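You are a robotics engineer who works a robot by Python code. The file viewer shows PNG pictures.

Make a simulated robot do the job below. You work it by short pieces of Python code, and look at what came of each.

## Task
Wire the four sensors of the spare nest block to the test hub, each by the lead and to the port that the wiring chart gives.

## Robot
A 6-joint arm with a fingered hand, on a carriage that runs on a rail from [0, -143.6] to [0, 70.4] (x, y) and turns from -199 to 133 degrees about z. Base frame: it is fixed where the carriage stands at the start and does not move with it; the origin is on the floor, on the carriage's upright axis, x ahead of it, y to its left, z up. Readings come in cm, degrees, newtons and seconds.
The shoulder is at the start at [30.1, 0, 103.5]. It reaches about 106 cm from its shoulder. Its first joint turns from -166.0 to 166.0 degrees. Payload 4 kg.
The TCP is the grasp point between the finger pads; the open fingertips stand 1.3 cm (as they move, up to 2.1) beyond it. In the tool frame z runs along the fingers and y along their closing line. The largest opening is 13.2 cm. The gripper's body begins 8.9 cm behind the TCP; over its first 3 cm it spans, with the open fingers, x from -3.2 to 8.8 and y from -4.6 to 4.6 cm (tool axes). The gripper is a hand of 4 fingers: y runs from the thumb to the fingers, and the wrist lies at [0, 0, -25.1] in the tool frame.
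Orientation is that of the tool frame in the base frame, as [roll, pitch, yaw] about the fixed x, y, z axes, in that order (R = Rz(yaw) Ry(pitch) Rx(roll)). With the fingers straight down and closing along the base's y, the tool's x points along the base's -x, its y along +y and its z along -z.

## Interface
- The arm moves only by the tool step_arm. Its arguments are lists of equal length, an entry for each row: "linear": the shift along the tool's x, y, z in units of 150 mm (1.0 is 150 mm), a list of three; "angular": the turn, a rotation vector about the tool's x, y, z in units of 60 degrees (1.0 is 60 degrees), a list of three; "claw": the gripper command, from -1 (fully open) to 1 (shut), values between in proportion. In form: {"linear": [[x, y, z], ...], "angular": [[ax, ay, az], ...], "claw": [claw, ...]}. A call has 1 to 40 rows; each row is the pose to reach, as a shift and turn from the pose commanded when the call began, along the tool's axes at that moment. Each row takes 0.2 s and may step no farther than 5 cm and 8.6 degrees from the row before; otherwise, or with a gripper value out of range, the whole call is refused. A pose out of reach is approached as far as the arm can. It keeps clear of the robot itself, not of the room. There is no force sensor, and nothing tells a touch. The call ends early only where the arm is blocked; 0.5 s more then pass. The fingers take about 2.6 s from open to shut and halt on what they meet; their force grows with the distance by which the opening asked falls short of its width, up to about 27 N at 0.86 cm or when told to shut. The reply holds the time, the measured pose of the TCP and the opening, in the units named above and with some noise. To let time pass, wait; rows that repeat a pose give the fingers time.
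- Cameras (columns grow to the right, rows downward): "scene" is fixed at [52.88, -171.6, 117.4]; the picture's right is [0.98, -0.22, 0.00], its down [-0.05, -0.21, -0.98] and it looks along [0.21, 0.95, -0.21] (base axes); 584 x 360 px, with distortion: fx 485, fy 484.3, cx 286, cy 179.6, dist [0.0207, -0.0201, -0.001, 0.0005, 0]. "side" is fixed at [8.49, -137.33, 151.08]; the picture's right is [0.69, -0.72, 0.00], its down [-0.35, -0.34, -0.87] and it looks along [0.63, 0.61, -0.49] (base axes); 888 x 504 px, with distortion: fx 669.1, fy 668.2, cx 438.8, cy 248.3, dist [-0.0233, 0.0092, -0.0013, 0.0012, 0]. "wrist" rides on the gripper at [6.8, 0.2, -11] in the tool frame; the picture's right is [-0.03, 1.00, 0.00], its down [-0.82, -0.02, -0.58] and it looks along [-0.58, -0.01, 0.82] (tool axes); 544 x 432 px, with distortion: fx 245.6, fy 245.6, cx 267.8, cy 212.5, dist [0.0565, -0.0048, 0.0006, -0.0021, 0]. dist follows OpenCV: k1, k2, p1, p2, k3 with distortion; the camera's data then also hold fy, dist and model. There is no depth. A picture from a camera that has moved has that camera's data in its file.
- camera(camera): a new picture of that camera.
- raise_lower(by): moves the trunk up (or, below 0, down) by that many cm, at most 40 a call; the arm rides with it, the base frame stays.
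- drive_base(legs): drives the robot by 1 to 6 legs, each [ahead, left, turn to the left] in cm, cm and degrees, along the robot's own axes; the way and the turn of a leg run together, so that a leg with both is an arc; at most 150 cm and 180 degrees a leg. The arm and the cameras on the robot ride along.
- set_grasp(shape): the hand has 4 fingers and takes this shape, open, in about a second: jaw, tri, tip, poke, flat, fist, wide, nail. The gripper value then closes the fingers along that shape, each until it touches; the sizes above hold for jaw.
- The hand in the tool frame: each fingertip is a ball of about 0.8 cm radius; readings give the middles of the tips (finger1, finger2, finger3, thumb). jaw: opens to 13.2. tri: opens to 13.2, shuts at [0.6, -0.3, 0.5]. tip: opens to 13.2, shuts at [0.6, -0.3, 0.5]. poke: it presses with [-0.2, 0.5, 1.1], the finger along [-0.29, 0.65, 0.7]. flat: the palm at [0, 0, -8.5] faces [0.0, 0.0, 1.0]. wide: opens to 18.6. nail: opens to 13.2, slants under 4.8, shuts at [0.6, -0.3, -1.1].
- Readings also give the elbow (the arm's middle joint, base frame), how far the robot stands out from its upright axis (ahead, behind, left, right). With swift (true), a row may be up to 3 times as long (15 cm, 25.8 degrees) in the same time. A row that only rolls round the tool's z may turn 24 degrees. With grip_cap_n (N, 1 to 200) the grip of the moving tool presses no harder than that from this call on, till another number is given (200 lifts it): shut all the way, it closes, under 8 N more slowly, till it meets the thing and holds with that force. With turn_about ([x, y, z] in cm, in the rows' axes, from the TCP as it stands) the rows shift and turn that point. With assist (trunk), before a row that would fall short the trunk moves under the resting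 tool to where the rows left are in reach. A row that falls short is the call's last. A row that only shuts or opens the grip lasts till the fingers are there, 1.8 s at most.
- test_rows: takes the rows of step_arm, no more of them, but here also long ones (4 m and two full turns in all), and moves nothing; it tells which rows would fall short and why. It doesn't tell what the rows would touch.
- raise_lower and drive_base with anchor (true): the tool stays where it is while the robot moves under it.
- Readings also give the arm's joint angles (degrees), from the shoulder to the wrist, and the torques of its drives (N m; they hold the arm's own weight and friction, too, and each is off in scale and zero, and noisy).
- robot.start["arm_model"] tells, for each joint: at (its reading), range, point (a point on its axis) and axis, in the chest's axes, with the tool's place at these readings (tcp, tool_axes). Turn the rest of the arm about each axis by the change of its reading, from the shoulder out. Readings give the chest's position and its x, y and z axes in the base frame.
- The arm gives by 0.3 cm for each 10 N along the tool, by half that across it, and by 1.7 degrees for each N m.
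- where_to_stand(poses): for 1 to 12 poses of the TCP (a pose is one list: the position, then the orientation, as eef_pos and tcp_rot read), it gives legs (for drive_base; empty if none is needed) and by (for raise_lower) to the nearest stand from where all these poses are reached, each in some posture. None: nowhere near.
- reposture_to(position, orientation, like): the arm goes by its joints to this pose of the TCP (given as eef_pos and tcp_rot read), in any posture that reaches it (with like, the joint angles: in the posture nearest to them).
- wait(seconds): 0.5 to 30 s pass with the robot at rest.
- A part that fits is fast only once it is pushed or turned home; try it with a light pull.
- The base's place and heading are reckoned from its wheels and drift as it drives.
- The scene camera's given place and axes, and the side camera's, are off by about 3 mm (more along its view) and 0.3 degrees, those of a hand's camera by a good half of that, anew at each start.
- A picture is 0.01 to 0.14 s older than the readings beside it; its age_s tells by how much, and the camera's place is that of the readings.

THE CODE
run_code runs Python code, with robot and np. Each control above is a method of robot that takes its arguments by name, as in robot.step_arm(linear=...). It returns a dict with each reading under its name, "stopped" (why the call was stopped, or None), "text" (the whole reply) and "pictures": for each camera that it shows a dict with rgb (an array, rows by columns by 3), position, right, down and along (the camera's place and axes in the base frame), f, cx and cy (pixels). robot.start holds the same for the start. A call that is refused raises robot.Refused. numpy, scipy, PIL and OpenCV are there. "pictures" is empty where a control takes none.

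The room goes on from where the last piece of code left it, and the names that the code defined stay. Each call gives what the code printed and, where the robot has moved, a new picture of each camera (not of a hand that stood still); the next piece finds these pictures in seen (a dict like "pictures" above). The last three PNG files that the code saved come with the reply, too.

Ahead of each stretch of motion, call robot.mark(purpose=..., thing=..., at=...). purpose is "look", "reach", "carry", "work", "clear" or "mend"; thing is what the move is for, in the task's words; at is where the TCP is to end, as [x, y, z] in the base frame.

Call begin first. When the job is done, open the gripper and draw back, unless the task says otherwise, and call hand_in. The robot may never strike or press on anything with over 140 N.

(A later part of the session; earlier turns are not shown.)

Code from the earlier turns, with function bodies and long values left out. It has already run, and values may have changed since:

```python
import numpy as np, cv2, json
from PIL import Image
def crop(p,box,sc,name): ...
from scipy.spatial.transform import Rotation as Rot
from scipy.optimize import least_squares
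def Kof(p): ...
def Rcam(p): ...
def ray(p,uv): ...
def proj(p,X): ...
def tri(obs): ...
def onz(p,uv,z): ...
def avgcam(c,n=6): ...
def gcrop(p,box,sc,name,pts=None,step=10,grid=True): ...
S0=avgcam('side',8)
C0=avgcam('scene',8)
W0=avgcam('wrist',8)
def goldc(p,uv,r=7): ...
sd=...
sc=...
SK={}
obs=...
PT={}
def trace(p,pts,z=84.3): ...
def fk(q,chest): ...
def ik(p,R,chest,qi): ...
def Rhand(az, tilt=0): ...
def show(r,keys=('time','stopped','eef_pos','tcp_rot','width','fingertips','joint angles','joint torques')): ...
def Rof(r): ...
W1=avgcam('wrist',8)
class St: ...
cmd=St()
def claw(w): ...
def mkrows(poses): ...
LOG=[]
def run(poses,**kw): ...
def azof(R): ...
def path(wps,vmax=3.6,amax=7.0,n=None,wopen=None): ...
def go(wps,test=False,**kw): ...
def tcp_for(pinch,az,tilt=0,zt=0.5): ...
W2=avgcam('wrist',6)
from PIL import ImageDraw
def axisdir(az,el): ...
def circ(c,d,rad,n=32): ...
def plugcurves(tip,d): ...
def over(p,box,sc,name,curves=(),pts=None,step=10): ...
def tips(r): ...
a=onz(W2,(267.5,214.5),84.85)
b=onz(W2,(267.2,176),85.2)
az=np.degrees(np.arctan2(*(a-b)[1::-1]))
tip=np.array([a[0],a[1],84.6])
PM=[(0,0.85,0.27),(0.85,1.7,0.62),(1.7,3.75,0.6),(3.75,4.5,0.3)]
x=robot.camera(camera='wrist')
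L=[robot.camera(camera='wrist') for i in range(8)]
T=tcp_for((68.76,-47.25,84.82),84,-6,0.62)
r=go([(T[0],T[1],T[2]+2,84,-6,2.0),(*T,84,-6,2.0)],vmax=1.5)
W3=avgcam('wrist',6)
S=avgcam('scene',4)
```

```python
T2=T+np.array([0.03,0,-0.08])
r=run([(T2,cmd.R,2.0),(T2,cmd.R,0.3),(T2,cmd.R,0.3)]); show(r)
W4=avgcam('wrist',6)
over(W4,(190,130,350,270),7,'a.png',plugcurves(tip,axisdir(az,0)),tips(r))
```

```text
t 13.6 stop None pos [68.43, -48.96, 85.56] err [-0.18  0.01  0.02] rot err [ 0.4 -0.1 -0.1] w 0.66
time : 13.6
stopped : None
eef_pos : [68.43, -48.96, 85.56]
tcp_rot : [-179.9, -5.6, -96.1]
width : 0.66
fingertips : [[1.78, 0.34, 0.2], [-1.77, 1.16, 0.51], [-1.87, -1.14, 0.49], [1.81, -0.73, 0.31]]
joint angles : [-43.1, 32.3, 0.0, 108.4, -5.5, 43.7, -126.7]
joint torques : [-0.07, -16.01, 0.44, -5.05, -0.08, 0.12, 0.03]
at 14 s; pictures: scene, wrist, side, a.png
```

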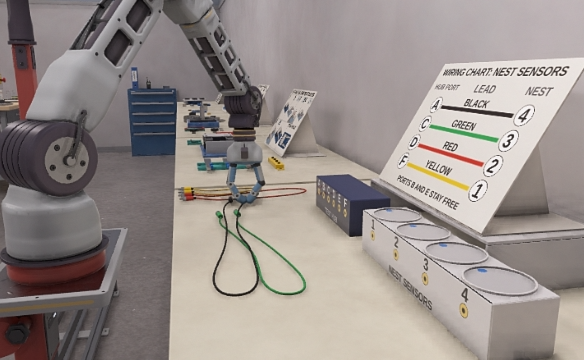

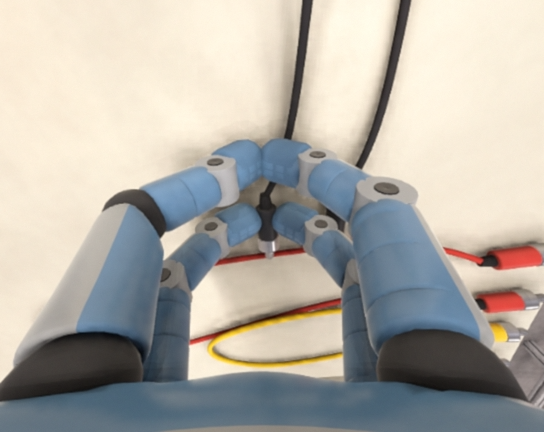

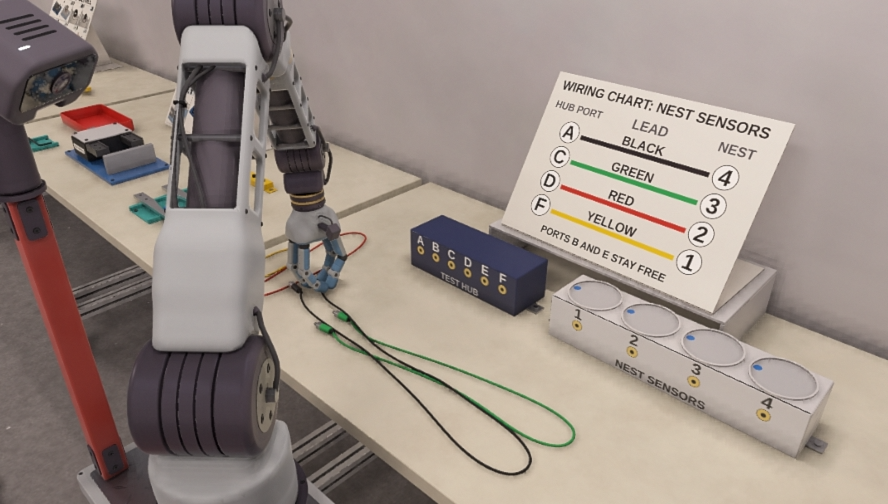

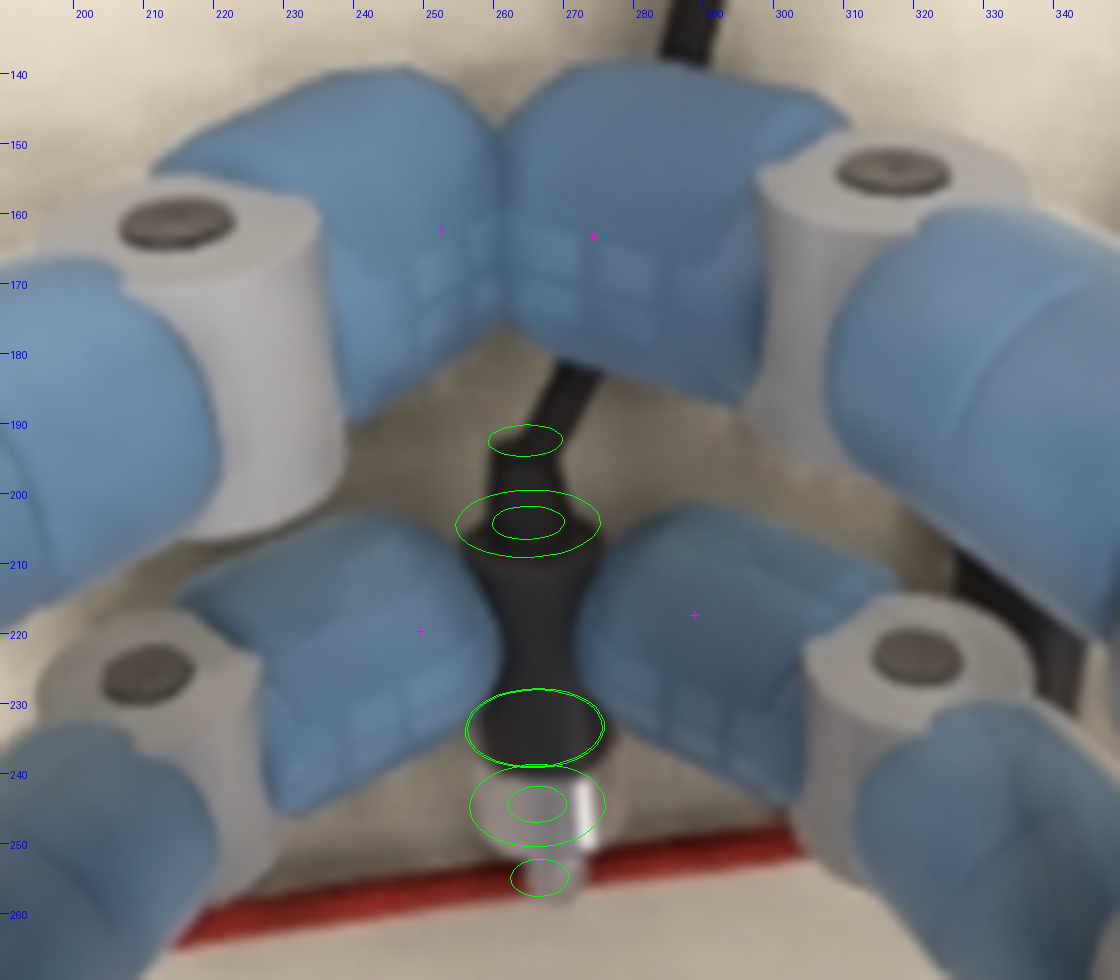

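```python
robot.mark(purpose='carry',thing='black lead, first plug to hub port A',at=[81.9,-57.3,89.5])
r=run([(T2+np.array([0,0,dz]),cmd.R,0.3) for dz in (0.4,1.1,1.9,2.8,3.6,4.0)]); show(r)
W5=avgcam('wrist',6)
over(W5,(190,130,350,270),7,'a.png',plugcurves(tip+[0,0,4],axisdir(az,0)),tips(r))
S=avgcam('scene',4); gcrop(S,(210,150,280,220),14,'b.png')
S=avgcam('side',4); gcrop(S,(275,235,365,325),10,'c.png')
```

```text
t 15.7 stop None pos [68.57, -49.07, 89.63] err [-0.04 -0.1   0.09] rot err [ 0.4 -0.1 -0.1] w 0.69
time : 15.7
stopped : None
eef_pos : [68.57, -49.07, 89.63]
tcp_rot : [-179.9, -5.6, -96.1]
width : 0.69
fingertips : [[1.78, 0.34, 0.2], [-1.77, 1.16, 0.51], [-1.87, -1.14, 0.49], [1.81, -0.73, 0.31]]
joint angles : [-43.0, 28.7, 0.0, 107.0, -5.0, 48.7, -127.4]
joint torques : [-0.04, -15.63, 0.43, -5.92, -0.16, 0.11, 0.03]
at 16 s; pictures: scene, wrist, side, a.png, b.png, c.png
```

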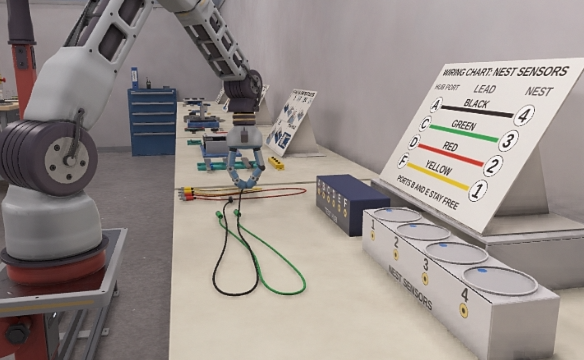

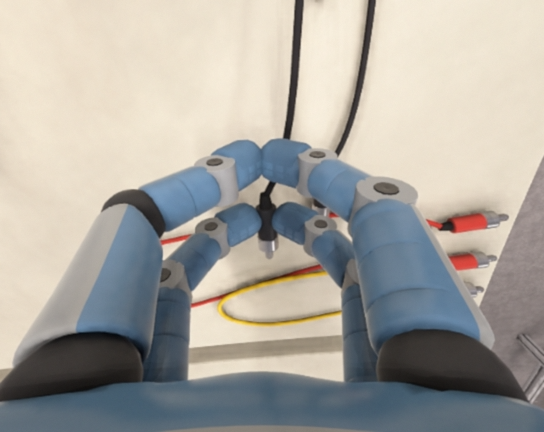

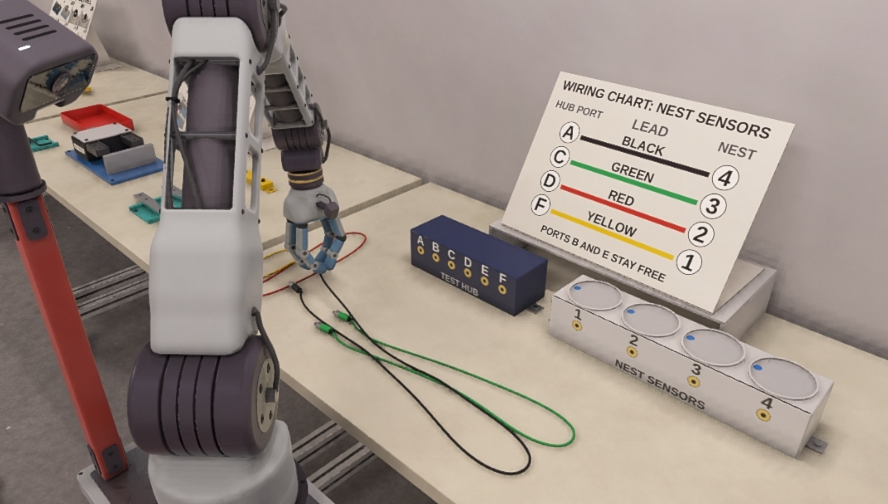

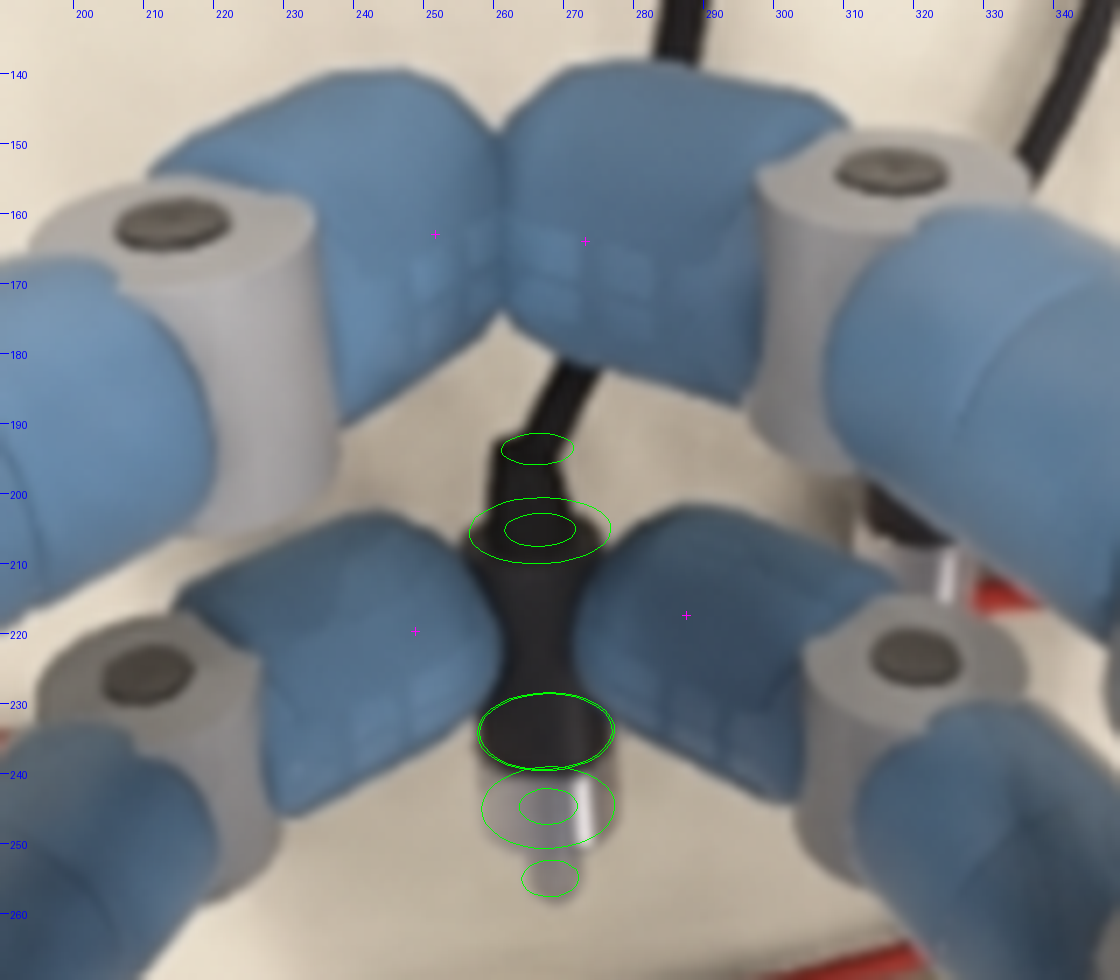

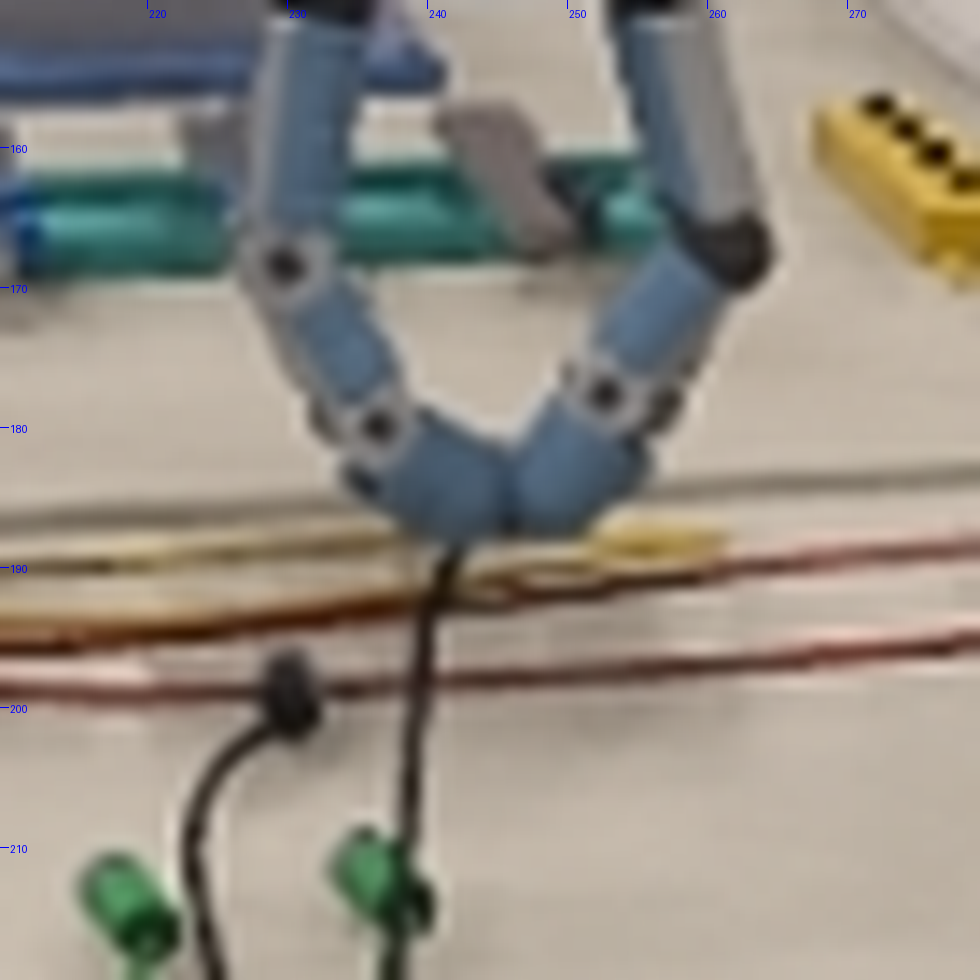

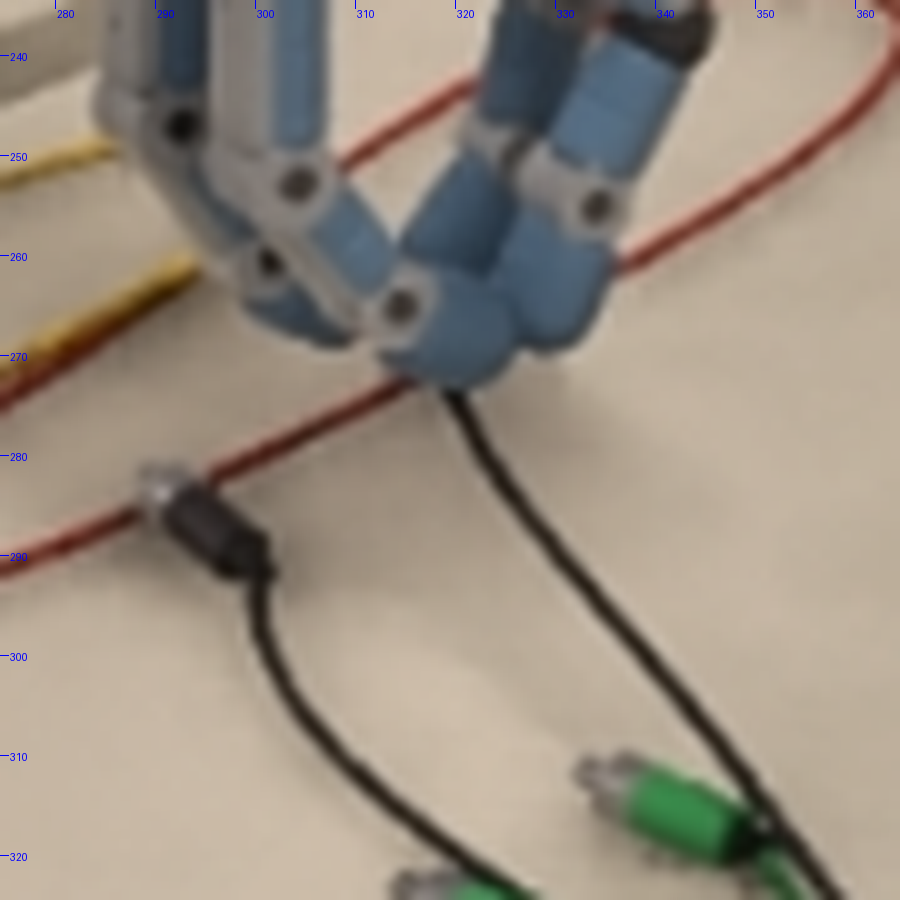

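```python
tipT=cmd.R.T@(np.array([69.0,-44.3,84.68])-(T2+[-0.06,-0.05,0.05])); print(tipT)
def tcp_tip(tipw,az,tilt,tt=None): return np.array(tipw,float)-Rhand(az,tilt)@(tipT if tt is None else tt)
G=tcp_tip((81.6,-57.26,88.47),-1.7,-6); print(G)
r=go([(71.5,-53.5,90.3,45,-6,0.3),(*G,-1.7,-6,0.3)]); show(r)
W6=avgcam('wrist',8)
over(W6,(110,180,400,390),4,'a.png',pts=np.array([SK[k] for k in 'ABCD']),step=20)
C6=avgcam('scene',8); gcrop(C6,(270,160,350,220),14,'b.png')
S6=avgcam('side',8); gcrop(S6,(360,205,470,295),10,'c.png')
```

```text
[-4.80678761  0.04506448  0.4145798 ]
[ 76.86362797 -57.16451208  89.38475481]
t 19.1 stop None pos [76.75, -57.16, 89.49] err [-0.11  0.    0.11] rot err [0.  0.1 0.1] w 0.69
time : 19.1
stopped : None
eef_pos : [76.75, -57.16, 89.49]
tcp_rot : [180.0, -6.1, 178.4]
width : 0.69
fingertips : [[1.78, 0.34, 0.2], [-1.77, 1.16, 0.51], [-1.87, -1.14, 0.49], [1.81, -0.73, 0.31]]
joint angles : [-27.2, 31.5, 0.0, 102.2, 3.9, 51.6, -63.7]
joint torques : [-0.34, -16.9, 0.47, -5.72, 0.06, 0.06, 0.05]
at 19 s; pictures: scene, wrist, side, a.png, b.png, c.png
```

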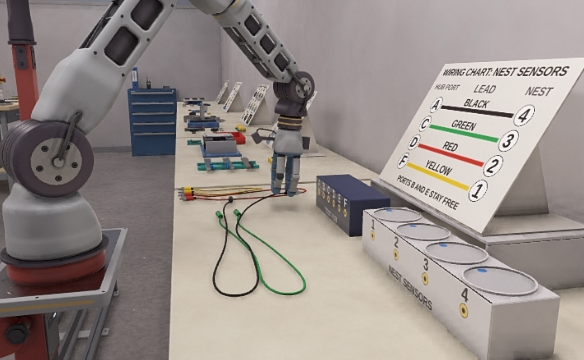

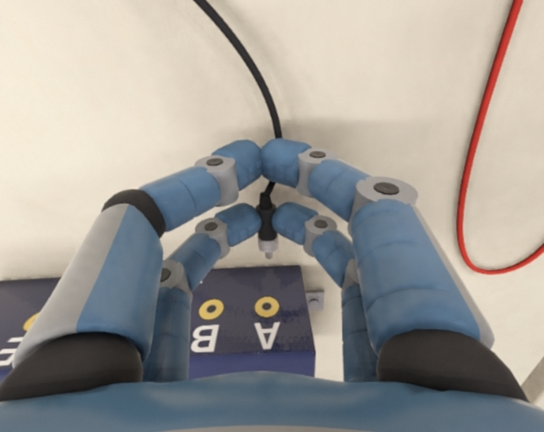

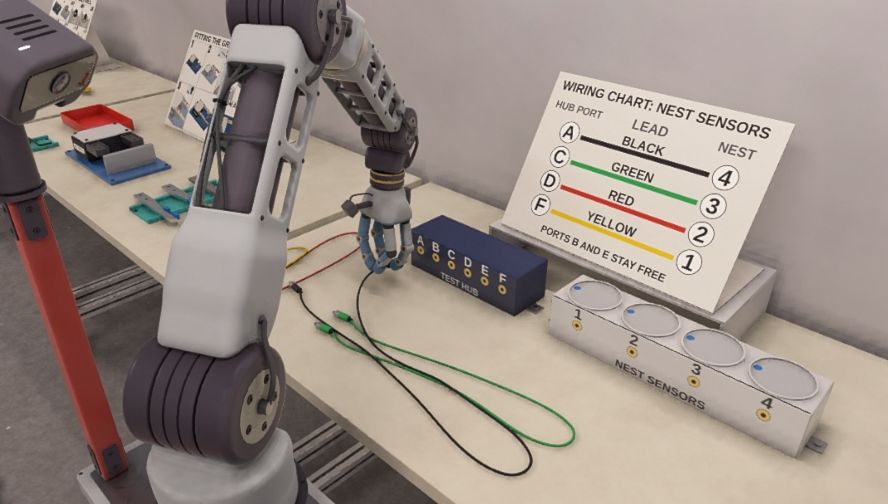

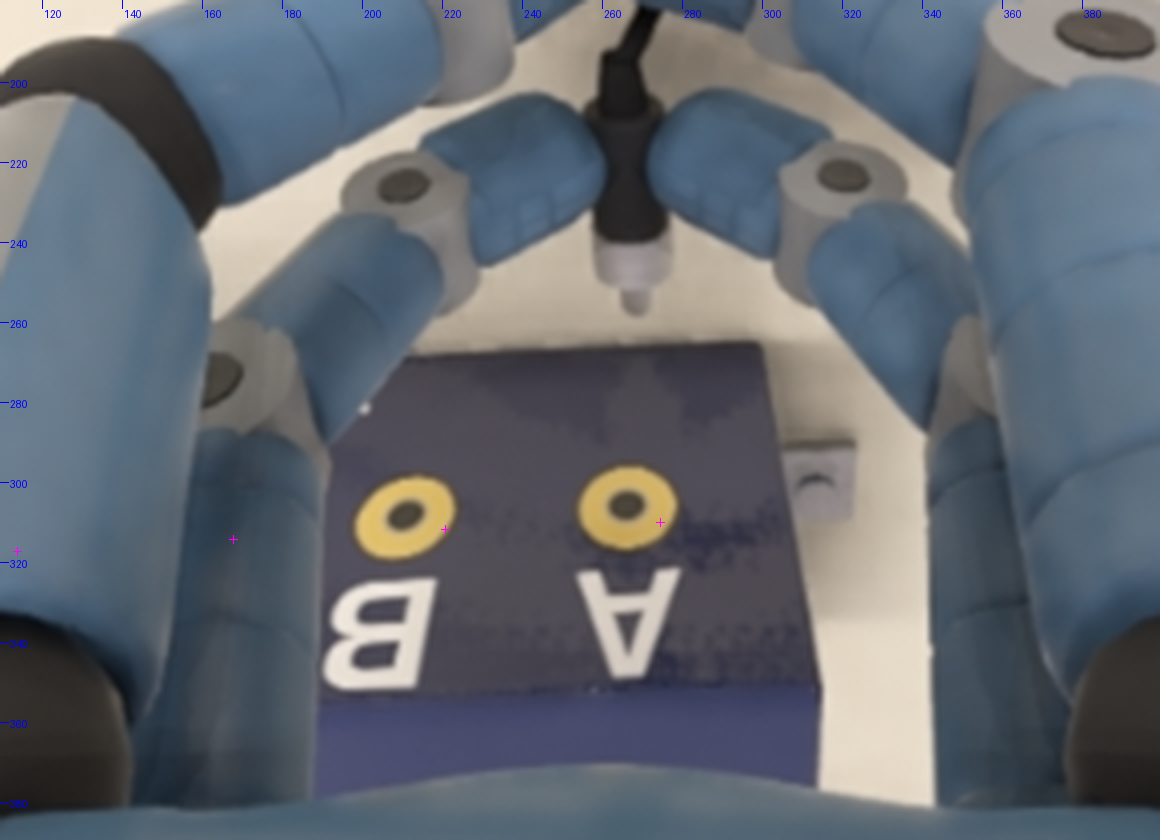

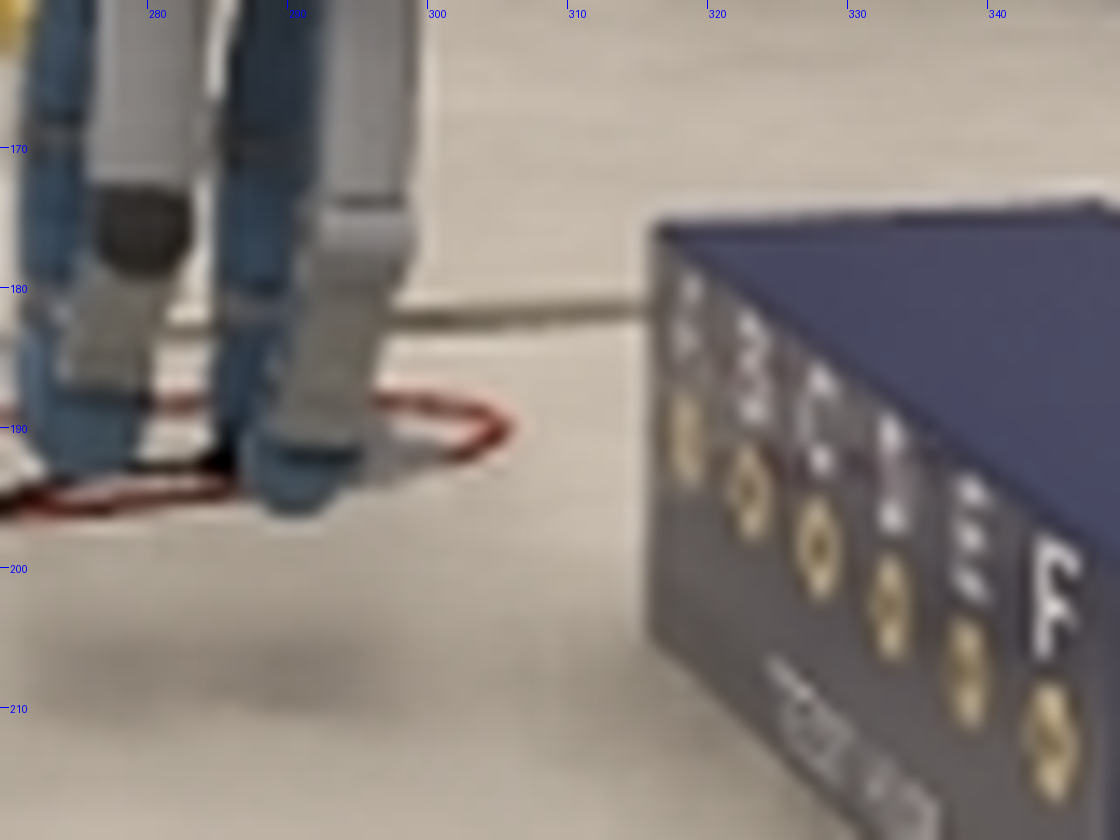

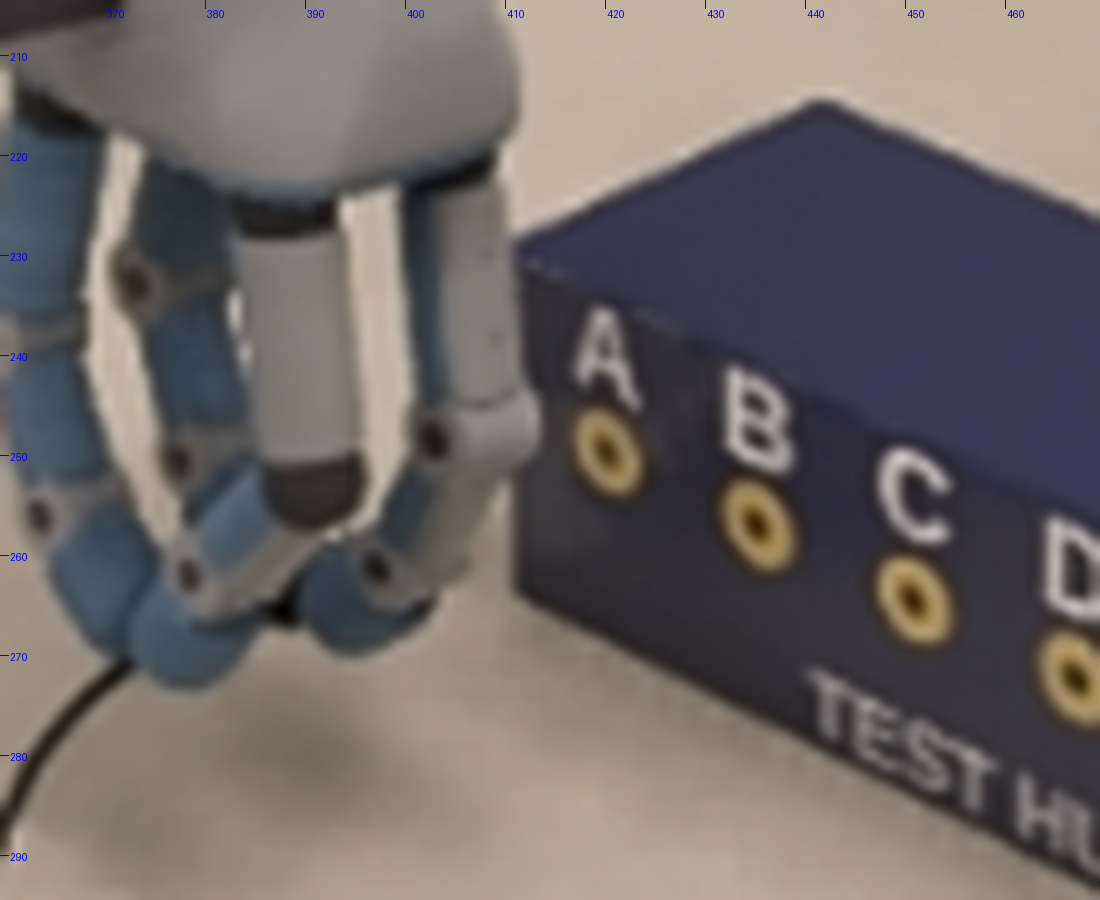

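```python
def ringfit(p,uv,r=20):
    im=p['rgb'].astype(np.float32); u0,v0=int(round(uv[0])),int(round(uv[1]))
    sub=im[v0-r:v0+r+1,u0-r:u0+r+1]; k=8
    big=cv2.resize(sub,None,fx=k,fy=k,interpolation=cv2.INTER_CUBIC)
    w=big[...,0]-big[...,2]; lo=np.percentile(w,20); hi=np.percentile(w,97)
    m=(w>(lo+hi)/2).astype(np.uint8)
    cs,h=cv2.findContours(m,cv2.RETR_CCOMP,cv2.CHAIN_APPROX_NONE)
    cs=sorted(cs,key=cv2.contourArea,reverse=True)[:2]; out=[]
    for c in cs:
        (x,y),(a,b),t=cv2.fitEllipse(c); out.append((np.array([(x+.5)/k-.5+u0-r,(y+.5)/k-.5+v0-r]),a/k,b/k,(c[:,0,:]+.5)/k-.5+[u0-r,v0-r]))
    return out
for k,uv in [('A',(266,306)),('B',(211,308.5))]:
    print(k,[(o[0].round(2),round(o[1],1),round(o[2],1)) for o in ringfit(W6,uv)])
gcrop(W6,(240,180,330,360),7,'a.png',step=5)
gcrop(W0,(120,270,190,340),12,'b.png',step=5)
gcrop(W1,(480,270,544,350),12,'c.png',step=5)
```

```text
A [(array([266.41, 306.47]), 20.2, 24.2), (array([266.29, 305.98]), 7.9, 9.5)]
B [(array([210.79, 308.99]), 18.8, 25.9), (array([210.94, 308.47]), 7.1, 10.2)]
at 19 s; pictures: a.png, b.png, c.png
```

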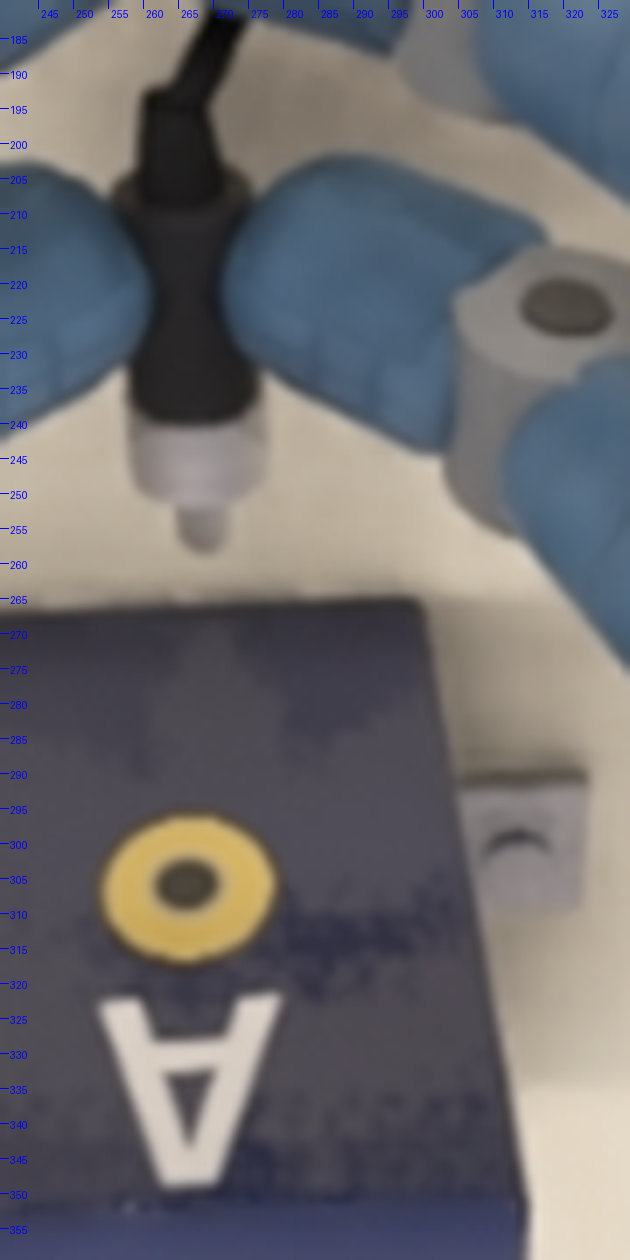

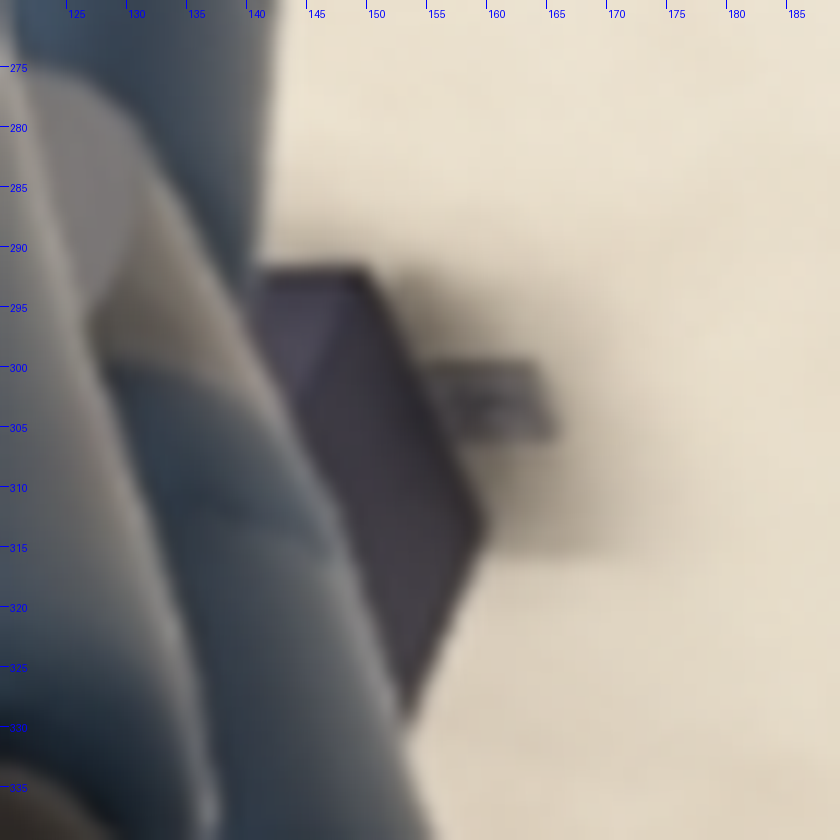

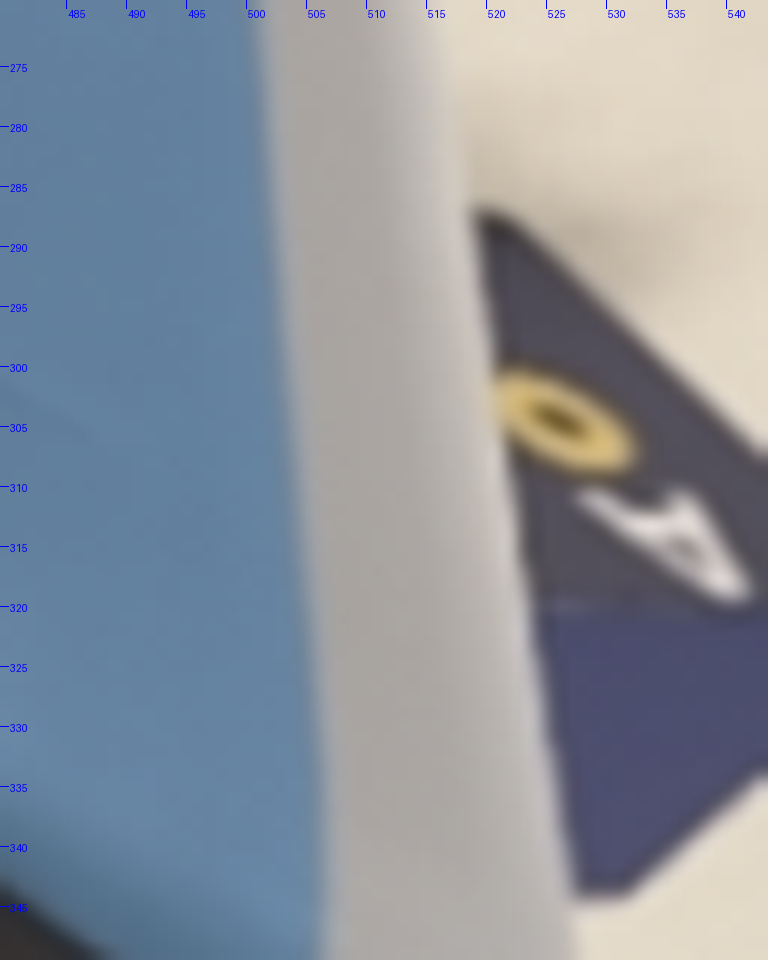

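```python
VIEWS={'S':S0,'C':C0,'W0':W0,'W1':W1,'W2':W2,'W3':W3,'W5':W5,'W6':W6}
OBS=[]
for k in sd:
    OBS.append(('S',k,goldc(S0,sd[k],8),.25)); OBS.append(('C',k,goldc(C0,sc[k],7) if k.isdigit() else np.array(sc[k]),.3))
for k in '1234': OBS.append(('W1',k,goldc(W1,proj(W1,SK[k]),7),.3))
OBS+=[('W1','A',(526,304.4),.5),('W6','A',(266.29,305.98),.15),('W6','B',(210.94,308.47),.15),('W6','FLb',(299.6,264.6),.4),('W6','FLt',(314.9,351.3),.4),('W0','FLb',(150.3,291.3),.5),('W0','BLb',(160.4,313.5),.6),('W1','FLb',(521.5,286.4),.8)]
for n,a,b in [('FLt',(410.3,228.7),(316,175.5)),('FRt',(516,278.5),(349.7,200)),('FRb',(513.7,315.7),(348.8,236.3)),('FLb',(411,263.5),(315.6,204.8)),('BRt',(547.3,259),(389.7,197.8)),('BLt',(441.7,214.2),(348,173.7))]:
    OBS+=[('S',n,a,.5),('C',n,b,.5)]
nm={id(S0):'S',id(C0):'C',id(W0):'W0'}
FREE={}
for k,o in obs.items():
    if k[0] in 'YR':
        FREE[k]=PT[k]
        for p,uv in o: OBS.append((nm[id(p)],k,uv,.6))
def camadj(p,dt,dr,local):
    q=dict(p);R=Rcam(p)
    if local: q['position']=p['position']+R.T@dt; R2=(R.T@Rot.from_rotvec(np.radians(dr)).as_matrix()).T
    else: q['position']=p['position']+dt; R2=(Rot.from_rotvec(np.radians(dr)).as_matrix()@R.T).T
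    q['right'],q['down'],q['along']=R2; return q
def drift(p,d):
    q=dict(p);Rz=Rot.from_euler('z',d[2],degrees=True).as_matrix();c=np.array([0,-82.7,0])
    q['position']=Rz@(p['position']-c)+c+[d[0],d[1],0]
    for k in ['right','down','along']: q[k]=Rz@p[k]
    return q
def unpack(x):
    D={};D['hub']=x[:9];D['nest']=x[9:14];D['S']=x[14:20];D['C']=x[20:26];D['mount']=x[26:32];D['drift']=x[32:35];i=35
    for v in VIEWS:
        if v[0]=='W': D[v]=x[i:i+6];i+=6
    for k in FREE: D[k]=x[i:i+3];i+=3
    return D
def points(D):
    x0,y0,ps,pit,zs,zt,ztop,e,dep=D['hub'];u=np.array([np.sin(np.radians(ps)),-np.cos(np.radians(ps)),0]);n=np.array([-u[1],u[0],0]);o=np.array([x0,y0,0]);Z=np.array([0,0,1.])
    Q={k:o+u*pit*i+Z*zs for i,k in enumerate('ABCDEF')}
    for a,dd in (('F',0),('B',dep)):
        for b,ss in (('L',-e),('R',5*pit+e)):
            for c,z in (('b',zt),('t',ztop)): Q[a+b+c]=o+u*ss+n*dd+Z*z
    x0,y0,ps,pit,zs=D['nest'];u=np.array([np.sin(np.radians(ps)),-np.cos(np.radians(ps)),0])
    for i,k in enumerate('1234'): Q[k]=np.array([x0,y0,zs])+u*pit*i
    for k in FREE: Q[k]=D[k]
    return Q
def cams(D):
    Cc={}
    for v,p in VIEWS.items():
        if v in 'SC': Cc[v]=drift(camadj(p,D[v][:3],D[v][3:],True),D['drift'])
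        else:
            q=camadj(camadj(p,D['mount'][:3],D['mount'][3:],True),D[v][:3],D[v][3:],False); Cc[v]=drift(q,D['drift']) if v=='W0' else q
    return Cc
def res(x,verbose=False):
    D=unpack(x);Q=points(D);Cc=cams(D);R=[]
    for v,k,uv,sg in OBS:
        e=proj(Cc[v],Q[k])-np.array(uv);R+=list(e/sg)
        if verbose and (v[0]=='W' or np.abs(e).max()>.6): print(v,k,e.round(2),end='; ')
    for v in 'SC': R+=list(D[v]/[.3,.3,.5,.3,.3,.3])
    R+=list(D['mount']/[.17,.17,.25,.17,.17,.17])+list(D['drift']/[.4,.6,.2])
    for v in VIEWS:
        if v[0]=='W': R+=list(D[v]/[.06,.06,.06,.04,.04,.04])
    return np.array(R)
def bundle(verbose=True):
    global D,Q,Cc
    x=np.r_[[86.6,-57.5,0,4,88.45,84,91.9,2.9,8.7],[86.5,-92.8,0,9.83,88.5],np.zeros(21),np.zeros(6*sum(v[0]=='W' for v in VIEWS)),np.concatenate([FREE[k] for k in FREE])]
    o=least_squares(res,x); D=unpack(o.x);Q=points(D);Cc=cams(D); sg=np.sqrt(np.diag(np.linalg.pinv(o.jac.T@o.jac)))
    if verbose:
        res(o.x,True);print()
        for k in ['hub','nest','S','C','mount','drift']: print(k,D[k].round(3),unpack(sg)[k].round(2))
        print('cost',2*o.cost,len(o.fun)-len(x))
bundle()
for k in FREE: print(k,Q[k].round(2))
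```

```text
W1 1 [-0.12 -0.11]; W1 2 [ 0.01 -0.03]; W1 3 [ 0.03 -0.04]; W1 4 [ 0.09 -0.01]; W1 A [-0.34  0.11]; W6 A [ 0.02 -0.  ]; W6 B [ 0.04 -0.01]; W6 FLb [ 0.02 -0.47]; W6 FLt [-0.34  0.35]; W0 FLb [-0.1   0.23]; W0 BLb [0.09 0.52]; W1 FLb [0.84 0.59]; S FLt [-0.78  0.39]; W0 Y1tip [0.05 0.03]; W0 Y1end [-0.01 -0.48]; W0 Y2tip [0.01 0.36]; W0 Y2end [-0.05 -0.28]; W0 R1tip [0.04 0.13]; W0 R1end [-0.03 -0.23]; W0 R2tip [0.04 0.26]; W0 R2end [-0.03 -0.15]; 
hub [ 8.5784e+01 -5.7805e+01 -5.0000e-03  3.9980e+00  8.8769e+01  8.4490e+01
  9.2141e+01  2.8870e+00  8.7890e+00] [0.19 0.18 0.17 0.01 0.2  0.21 0.2  0.02 0.07]
nest [ 8.5821e+01 -9.3079e+01  5.8000e-02  9.7810e+00  8.8795e+01] [0.2  0.17 0.16 0.03 0.2 ]
S [ 0.027 -0.076 -0.18  -0.124 -0.195  0.   ] [0.25 0.24 0.26 0.12 0.13 0.12]
C [-0.181 -0.011 -0.104  0.113 -0.274  0.121] [0.24 0.22 0.32 0.1  0.11 0.17]
mount [0.009 0.025 0.145 0.006 0.057 0.045] [0.16 0.16 0.21 0.11 0.08 0.09]
drift [ 0.048 -0.247  0.05 ] [0.14 0.23 0.14]
cost 28.917894099974465 98
Y1tip [ 50.86 -31.54  85.07]
Y1end [ 55.36 -31.56  85.04]
Y2tip [ 50.91 -35.47  85.07]
Y2end [ 55.4  -35.45  85.01]
R1tip [ 50.93 -38.95  85.  ]
R1end [ 55.34 -38.56  84.94]
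R2tip [ 51.33 -42.94  85.02]
R2end [ 55.77 -42.52  84.93]
at 19 s; pictures: none, as the robot has not moved
```

```python
C6=avgcam('scene',16)
gcrop(C6,(282,180,326,204),28,'a.png',step=2)
ims=[]
for Wv,box in [(W2,(440,190,544,290)),(W3,(440,235,544,345)),(W5,(430,200,534,300))]:
    gcrop(Wv,box,6,'t.png',step=10); ims.append(Image.open('t.png').copy())
M=Image.new('RGB',(624*3,660))
for i,im in enumerate(ims): M.paste(im,(624*i,0))
M.save('b.png')
for (p,R,rr),Wv in zip([LOG[0],LOG[1],LOG[2],LOG[3],LOG[4]],[W2,W3,W4,W5,W6]):
    Rm=Rof(rr); print(np.round(Rm.T@(Wv['position']-rr['eef_pos']),2),np.round(Rm.T@(Wv['position']-p),2),np.round(np.array(rr['eef_pos'])-p,2),np.round(Rm.T@Wv['along'],4))
```

```text
[  6.75   0.27 -11.03] [  6.82   0.23 -11.1 ] [ 0.04 -0.07  0.07] [-0.577  -0.0129  0.8166]
[  6.89   0.1  -11.17] [  6.95   0.24 -11.15] [-0.15 -0.04 -0.01] [-0.5748 -0.0138  0.8181]
[  6.78   0.13 -11.08] [  6.8    0.31 -11.09] [-0.18  0.01  0.02] [-0.5762 -0.013   0.8172]
[  6.87   0.18 -11.19] [  6.98   0.21 -11.27] [-0.04 -0.1   0.09] [-0.5763 -0.0127  0.8172]
[  6.83   0.09 -11.02] [  6.96   0.09 -11.11] [-0.11  0.    0.11] [-0.5783 -0.0142  0.8157]
at 19 s; pictures: a.png, t.png, b.png
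```

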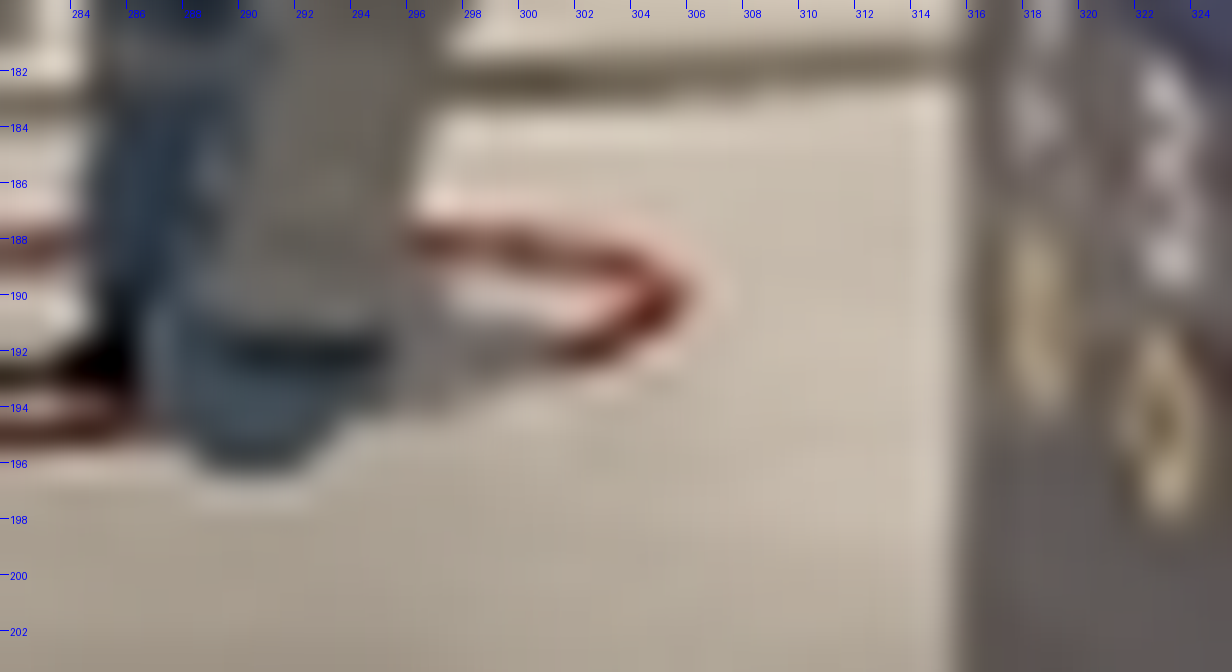

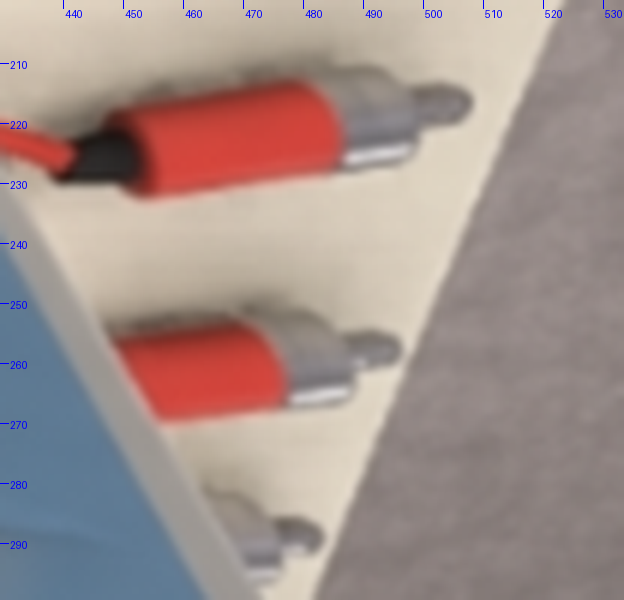

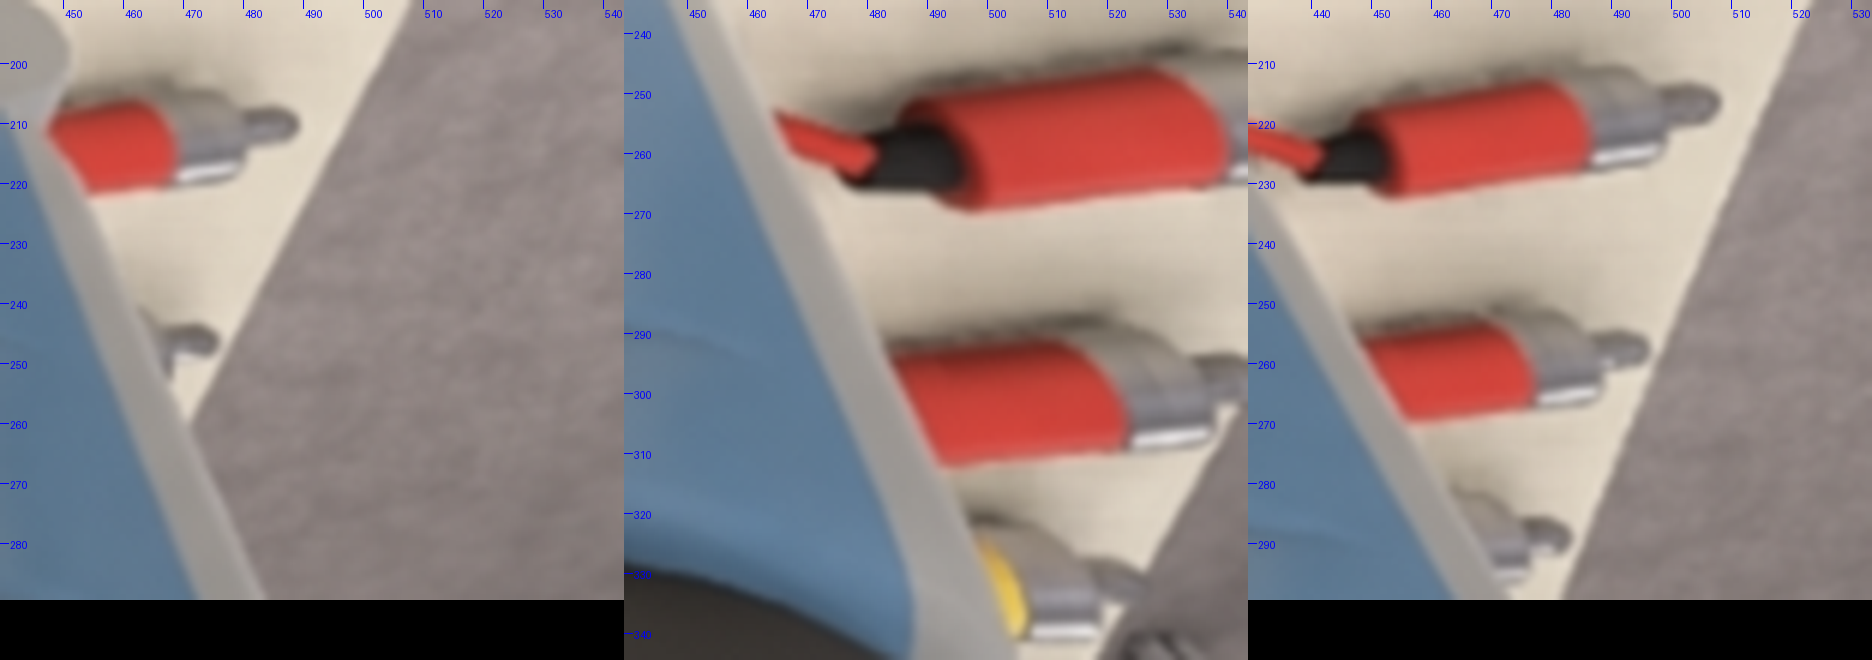

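```python
_points=points
def points(D):
    Q=_points(D)
    for a in ['Y1','Y2','R1','R2']:
        d=Q[a+'end']-Q[a+'tip'];Q[a+'c']=Q[a+'tip']+0.24*d/np.linalg.norm(d)
    return Q
OBS+=[('W2','R2c',(485.3,210.1),.6),('W2','R1c',(472.3,246.1),.6),('W5','R2c',(503.7,216.8),.6),('W5','R1c',(492.2,257.6),.6),('W5','Y2c',(479.6,288.6),.6),('W3','Y2c',(523,332),1.2),('W5','R2end',(440.5,226),1.),('W3','R2end',(478.5,261.3),1.)]
bundle()
for k in FREE: print(k,Q[k].round(2))
for n,uv in [('K2 body front top',[(267.3,199.7),(267.4,240.3)]),('K2 collar front top',[(267.5,208.8),(267.8,251.8)]),('K2 pin',[(267.5,214.5),(267.9,258.3)]),('K2 rear top',[(267.2,176),(267,210.8)])]:
    print(n,[np.round(t,2) for t in tri([(Cc['W2'],uv[0]),(Cc['W3'],uv[1])])[0]])
# pin tip of held plug from wrist + scene
c6=drift(camadj(C6,D['C'][:3],D['C'][3:],True),D['drift'])
X,e=tri([(Cc['W6'],(268.6,254.6)),(c6,(300.8,191.9))]);print('pin centre',X.round(2),e,'socket',Q['A'].round(2))
```

```text
W1 1 [-0.11 -0.11]; W1 2 [ 0.02 -0.03]; W1 3 [ 0.03 -0.05]; W1 4 [ 0.08 -0.02]; W1 A [-0.37  0.11]; W6 A [0.01 0.  ]; W6 B [ 0.05 -0.01]; W6 FLb [ 0.01 -0.45]; W6 FLt [-0.34  0.35]; W0 FLb [-0.16  0.22]; W0 BLb [0.04 0.51]; W1 FLb [0.8  0.59]; S FLt [-0.79  0.37]; W0 Y1tip [0.05 0.02]; W0 Y1end [-0.01 -0.5 ]; W0 Y2tip [0.29 0.54]; W0 Y2end [-0.04 -0.29]; W0 R1tip [-0.05  0.09]; W0 R1end [-0.04 -0.24]; W0 R2tip [0.05 0.27]; W0 R2end [-0.16 -0.23]; W2 R2c [0.35 0.02]; W2 R1c [0.08 0.12]; W5 R2c [-0.33 -0.04]; W5 R1c [-0.1  -0.04]; W5 Y2c [ 0.38 -0.01]; W3 Y2c [-0.51 -0.38]; W5 R2end [-0.61  0.16]; W3 R2end [0.32 0.03]; 
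hub [ 8.5905e+01 -5.7700e+01 -5.1000e-02  3.9990e+00  8.8755e+01  8.4472e+01
  9.2128e+01  2.8900e+00  8.7910e+00] [0.12 0.1  0.16 0.01 0.2  0.2  0.2  0.02 0.07]
nest [ 8.5906e+01 -9.2988e+01  1.2000e-02  9.7800e+00  8.8789e+01] [0.15 0.12 0.16 0.03 0.2 ]
S [ 0.029 -0.084 -0.091 -0.109 -0.19  -0.008] [0.25 0.23 0.25 0.12 0.12 0.12]
C [-0.164 -0.019 -0.037  0.109 -0.248  0.095] [0.23 0.22 0.31 0.1  0.1  0.16]
mount [0.119 0.1   0.196 0.012 0.054 0.068] [0.09 0.11 0.19 0.11 0.08 0.09]
drift [ 0.065 -0.152  0.011] [0.14 0.2  0.13]
cost 35.47203206103028 114
Y1tip [ 51.01 -31.38  85.03]
Y1end [ 55.52 -31.4   85.  ]
Y2tip [ 51.1  -35.28  84.99]
Y2end [ 55.55 -35.29  84.97]
R1tip [ 51.07 -38.81  84.96]
R1end [ 55.49 -38.41  84.9 ]
R2tip [ 51.46 -42.78  84.99]
R2end [ 55.9  -42.39  84.89]
K2 body front top [np.float64(68.83), np.float64(-45.55), np.float64(84.76)]
K2 collar front top [np.float64(68.91), np.float64(-44.76), np.float64(84.9)]
K2 pin [np.float64(69.01), np.float64(-43.91), np.float64(84.51)]
K2 rear top [np.float64(68.58), np.float64(-47.68), np.float64(84.82)]
pin centre [ 81.41 -57.3   88.6 ] [array([0. , 0.4]), array([-0.1,  0.1])] socket [ 85.91 -57.7   88.75]
at 19 s; pictures: none, as the robot has not moved
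```

```python
a=onz(Cc['W6'],(268.6,254.6),88.6);b=onz(Cc['W6'],(264.6,193.8),88.6);print('plug az',np.degrees(np.arctan2(*(a-b)[1::-1])),np.linalg.norm(a-b))
G2=G+np.array([3.2,-0.40,0.12])
r=go([(*G2,-1.7,-6,0.3)],vmax=1.5); show(r)
W7=avgcam('wrist',8); gcrop(W7,(200,180,330,310),8,'a.png',step=5)
C7=avgcam('scene',16); gcrop(C7,(288,180,332,204),28,'b.png',step=2)
```

```text
plug az -0.09150894523953311 4.292692851673332
t 20.5 stop None pos [79.84, -57.51, 89.5] err [-0.22  0.05 -0.  ] rot err [0.  0.1 0.1] w 0.69
time : 20.5
stopped : None
eef_pos : [79.84, -57.51, 89.5]
tcp_rot : [180.0, -6.1, 178.4]
width : 0.69
fingertips : [[1.78, 0.34, 0.2], [-1.77, 1.16, 0.51], [-1.87, -1.14, 0.49], [1.81, -0.73, 0.31]]
joint angles : [-25.5, 34.4, 0.0, 96.6, 3.6, 54.4, -65.1]
joint torques : [0.57, -17.86, 0.45, -6.3, -0.12, 0.17, 0.02]
at 21 s; pictures: scene, wrist, side, a.png, b.png
```

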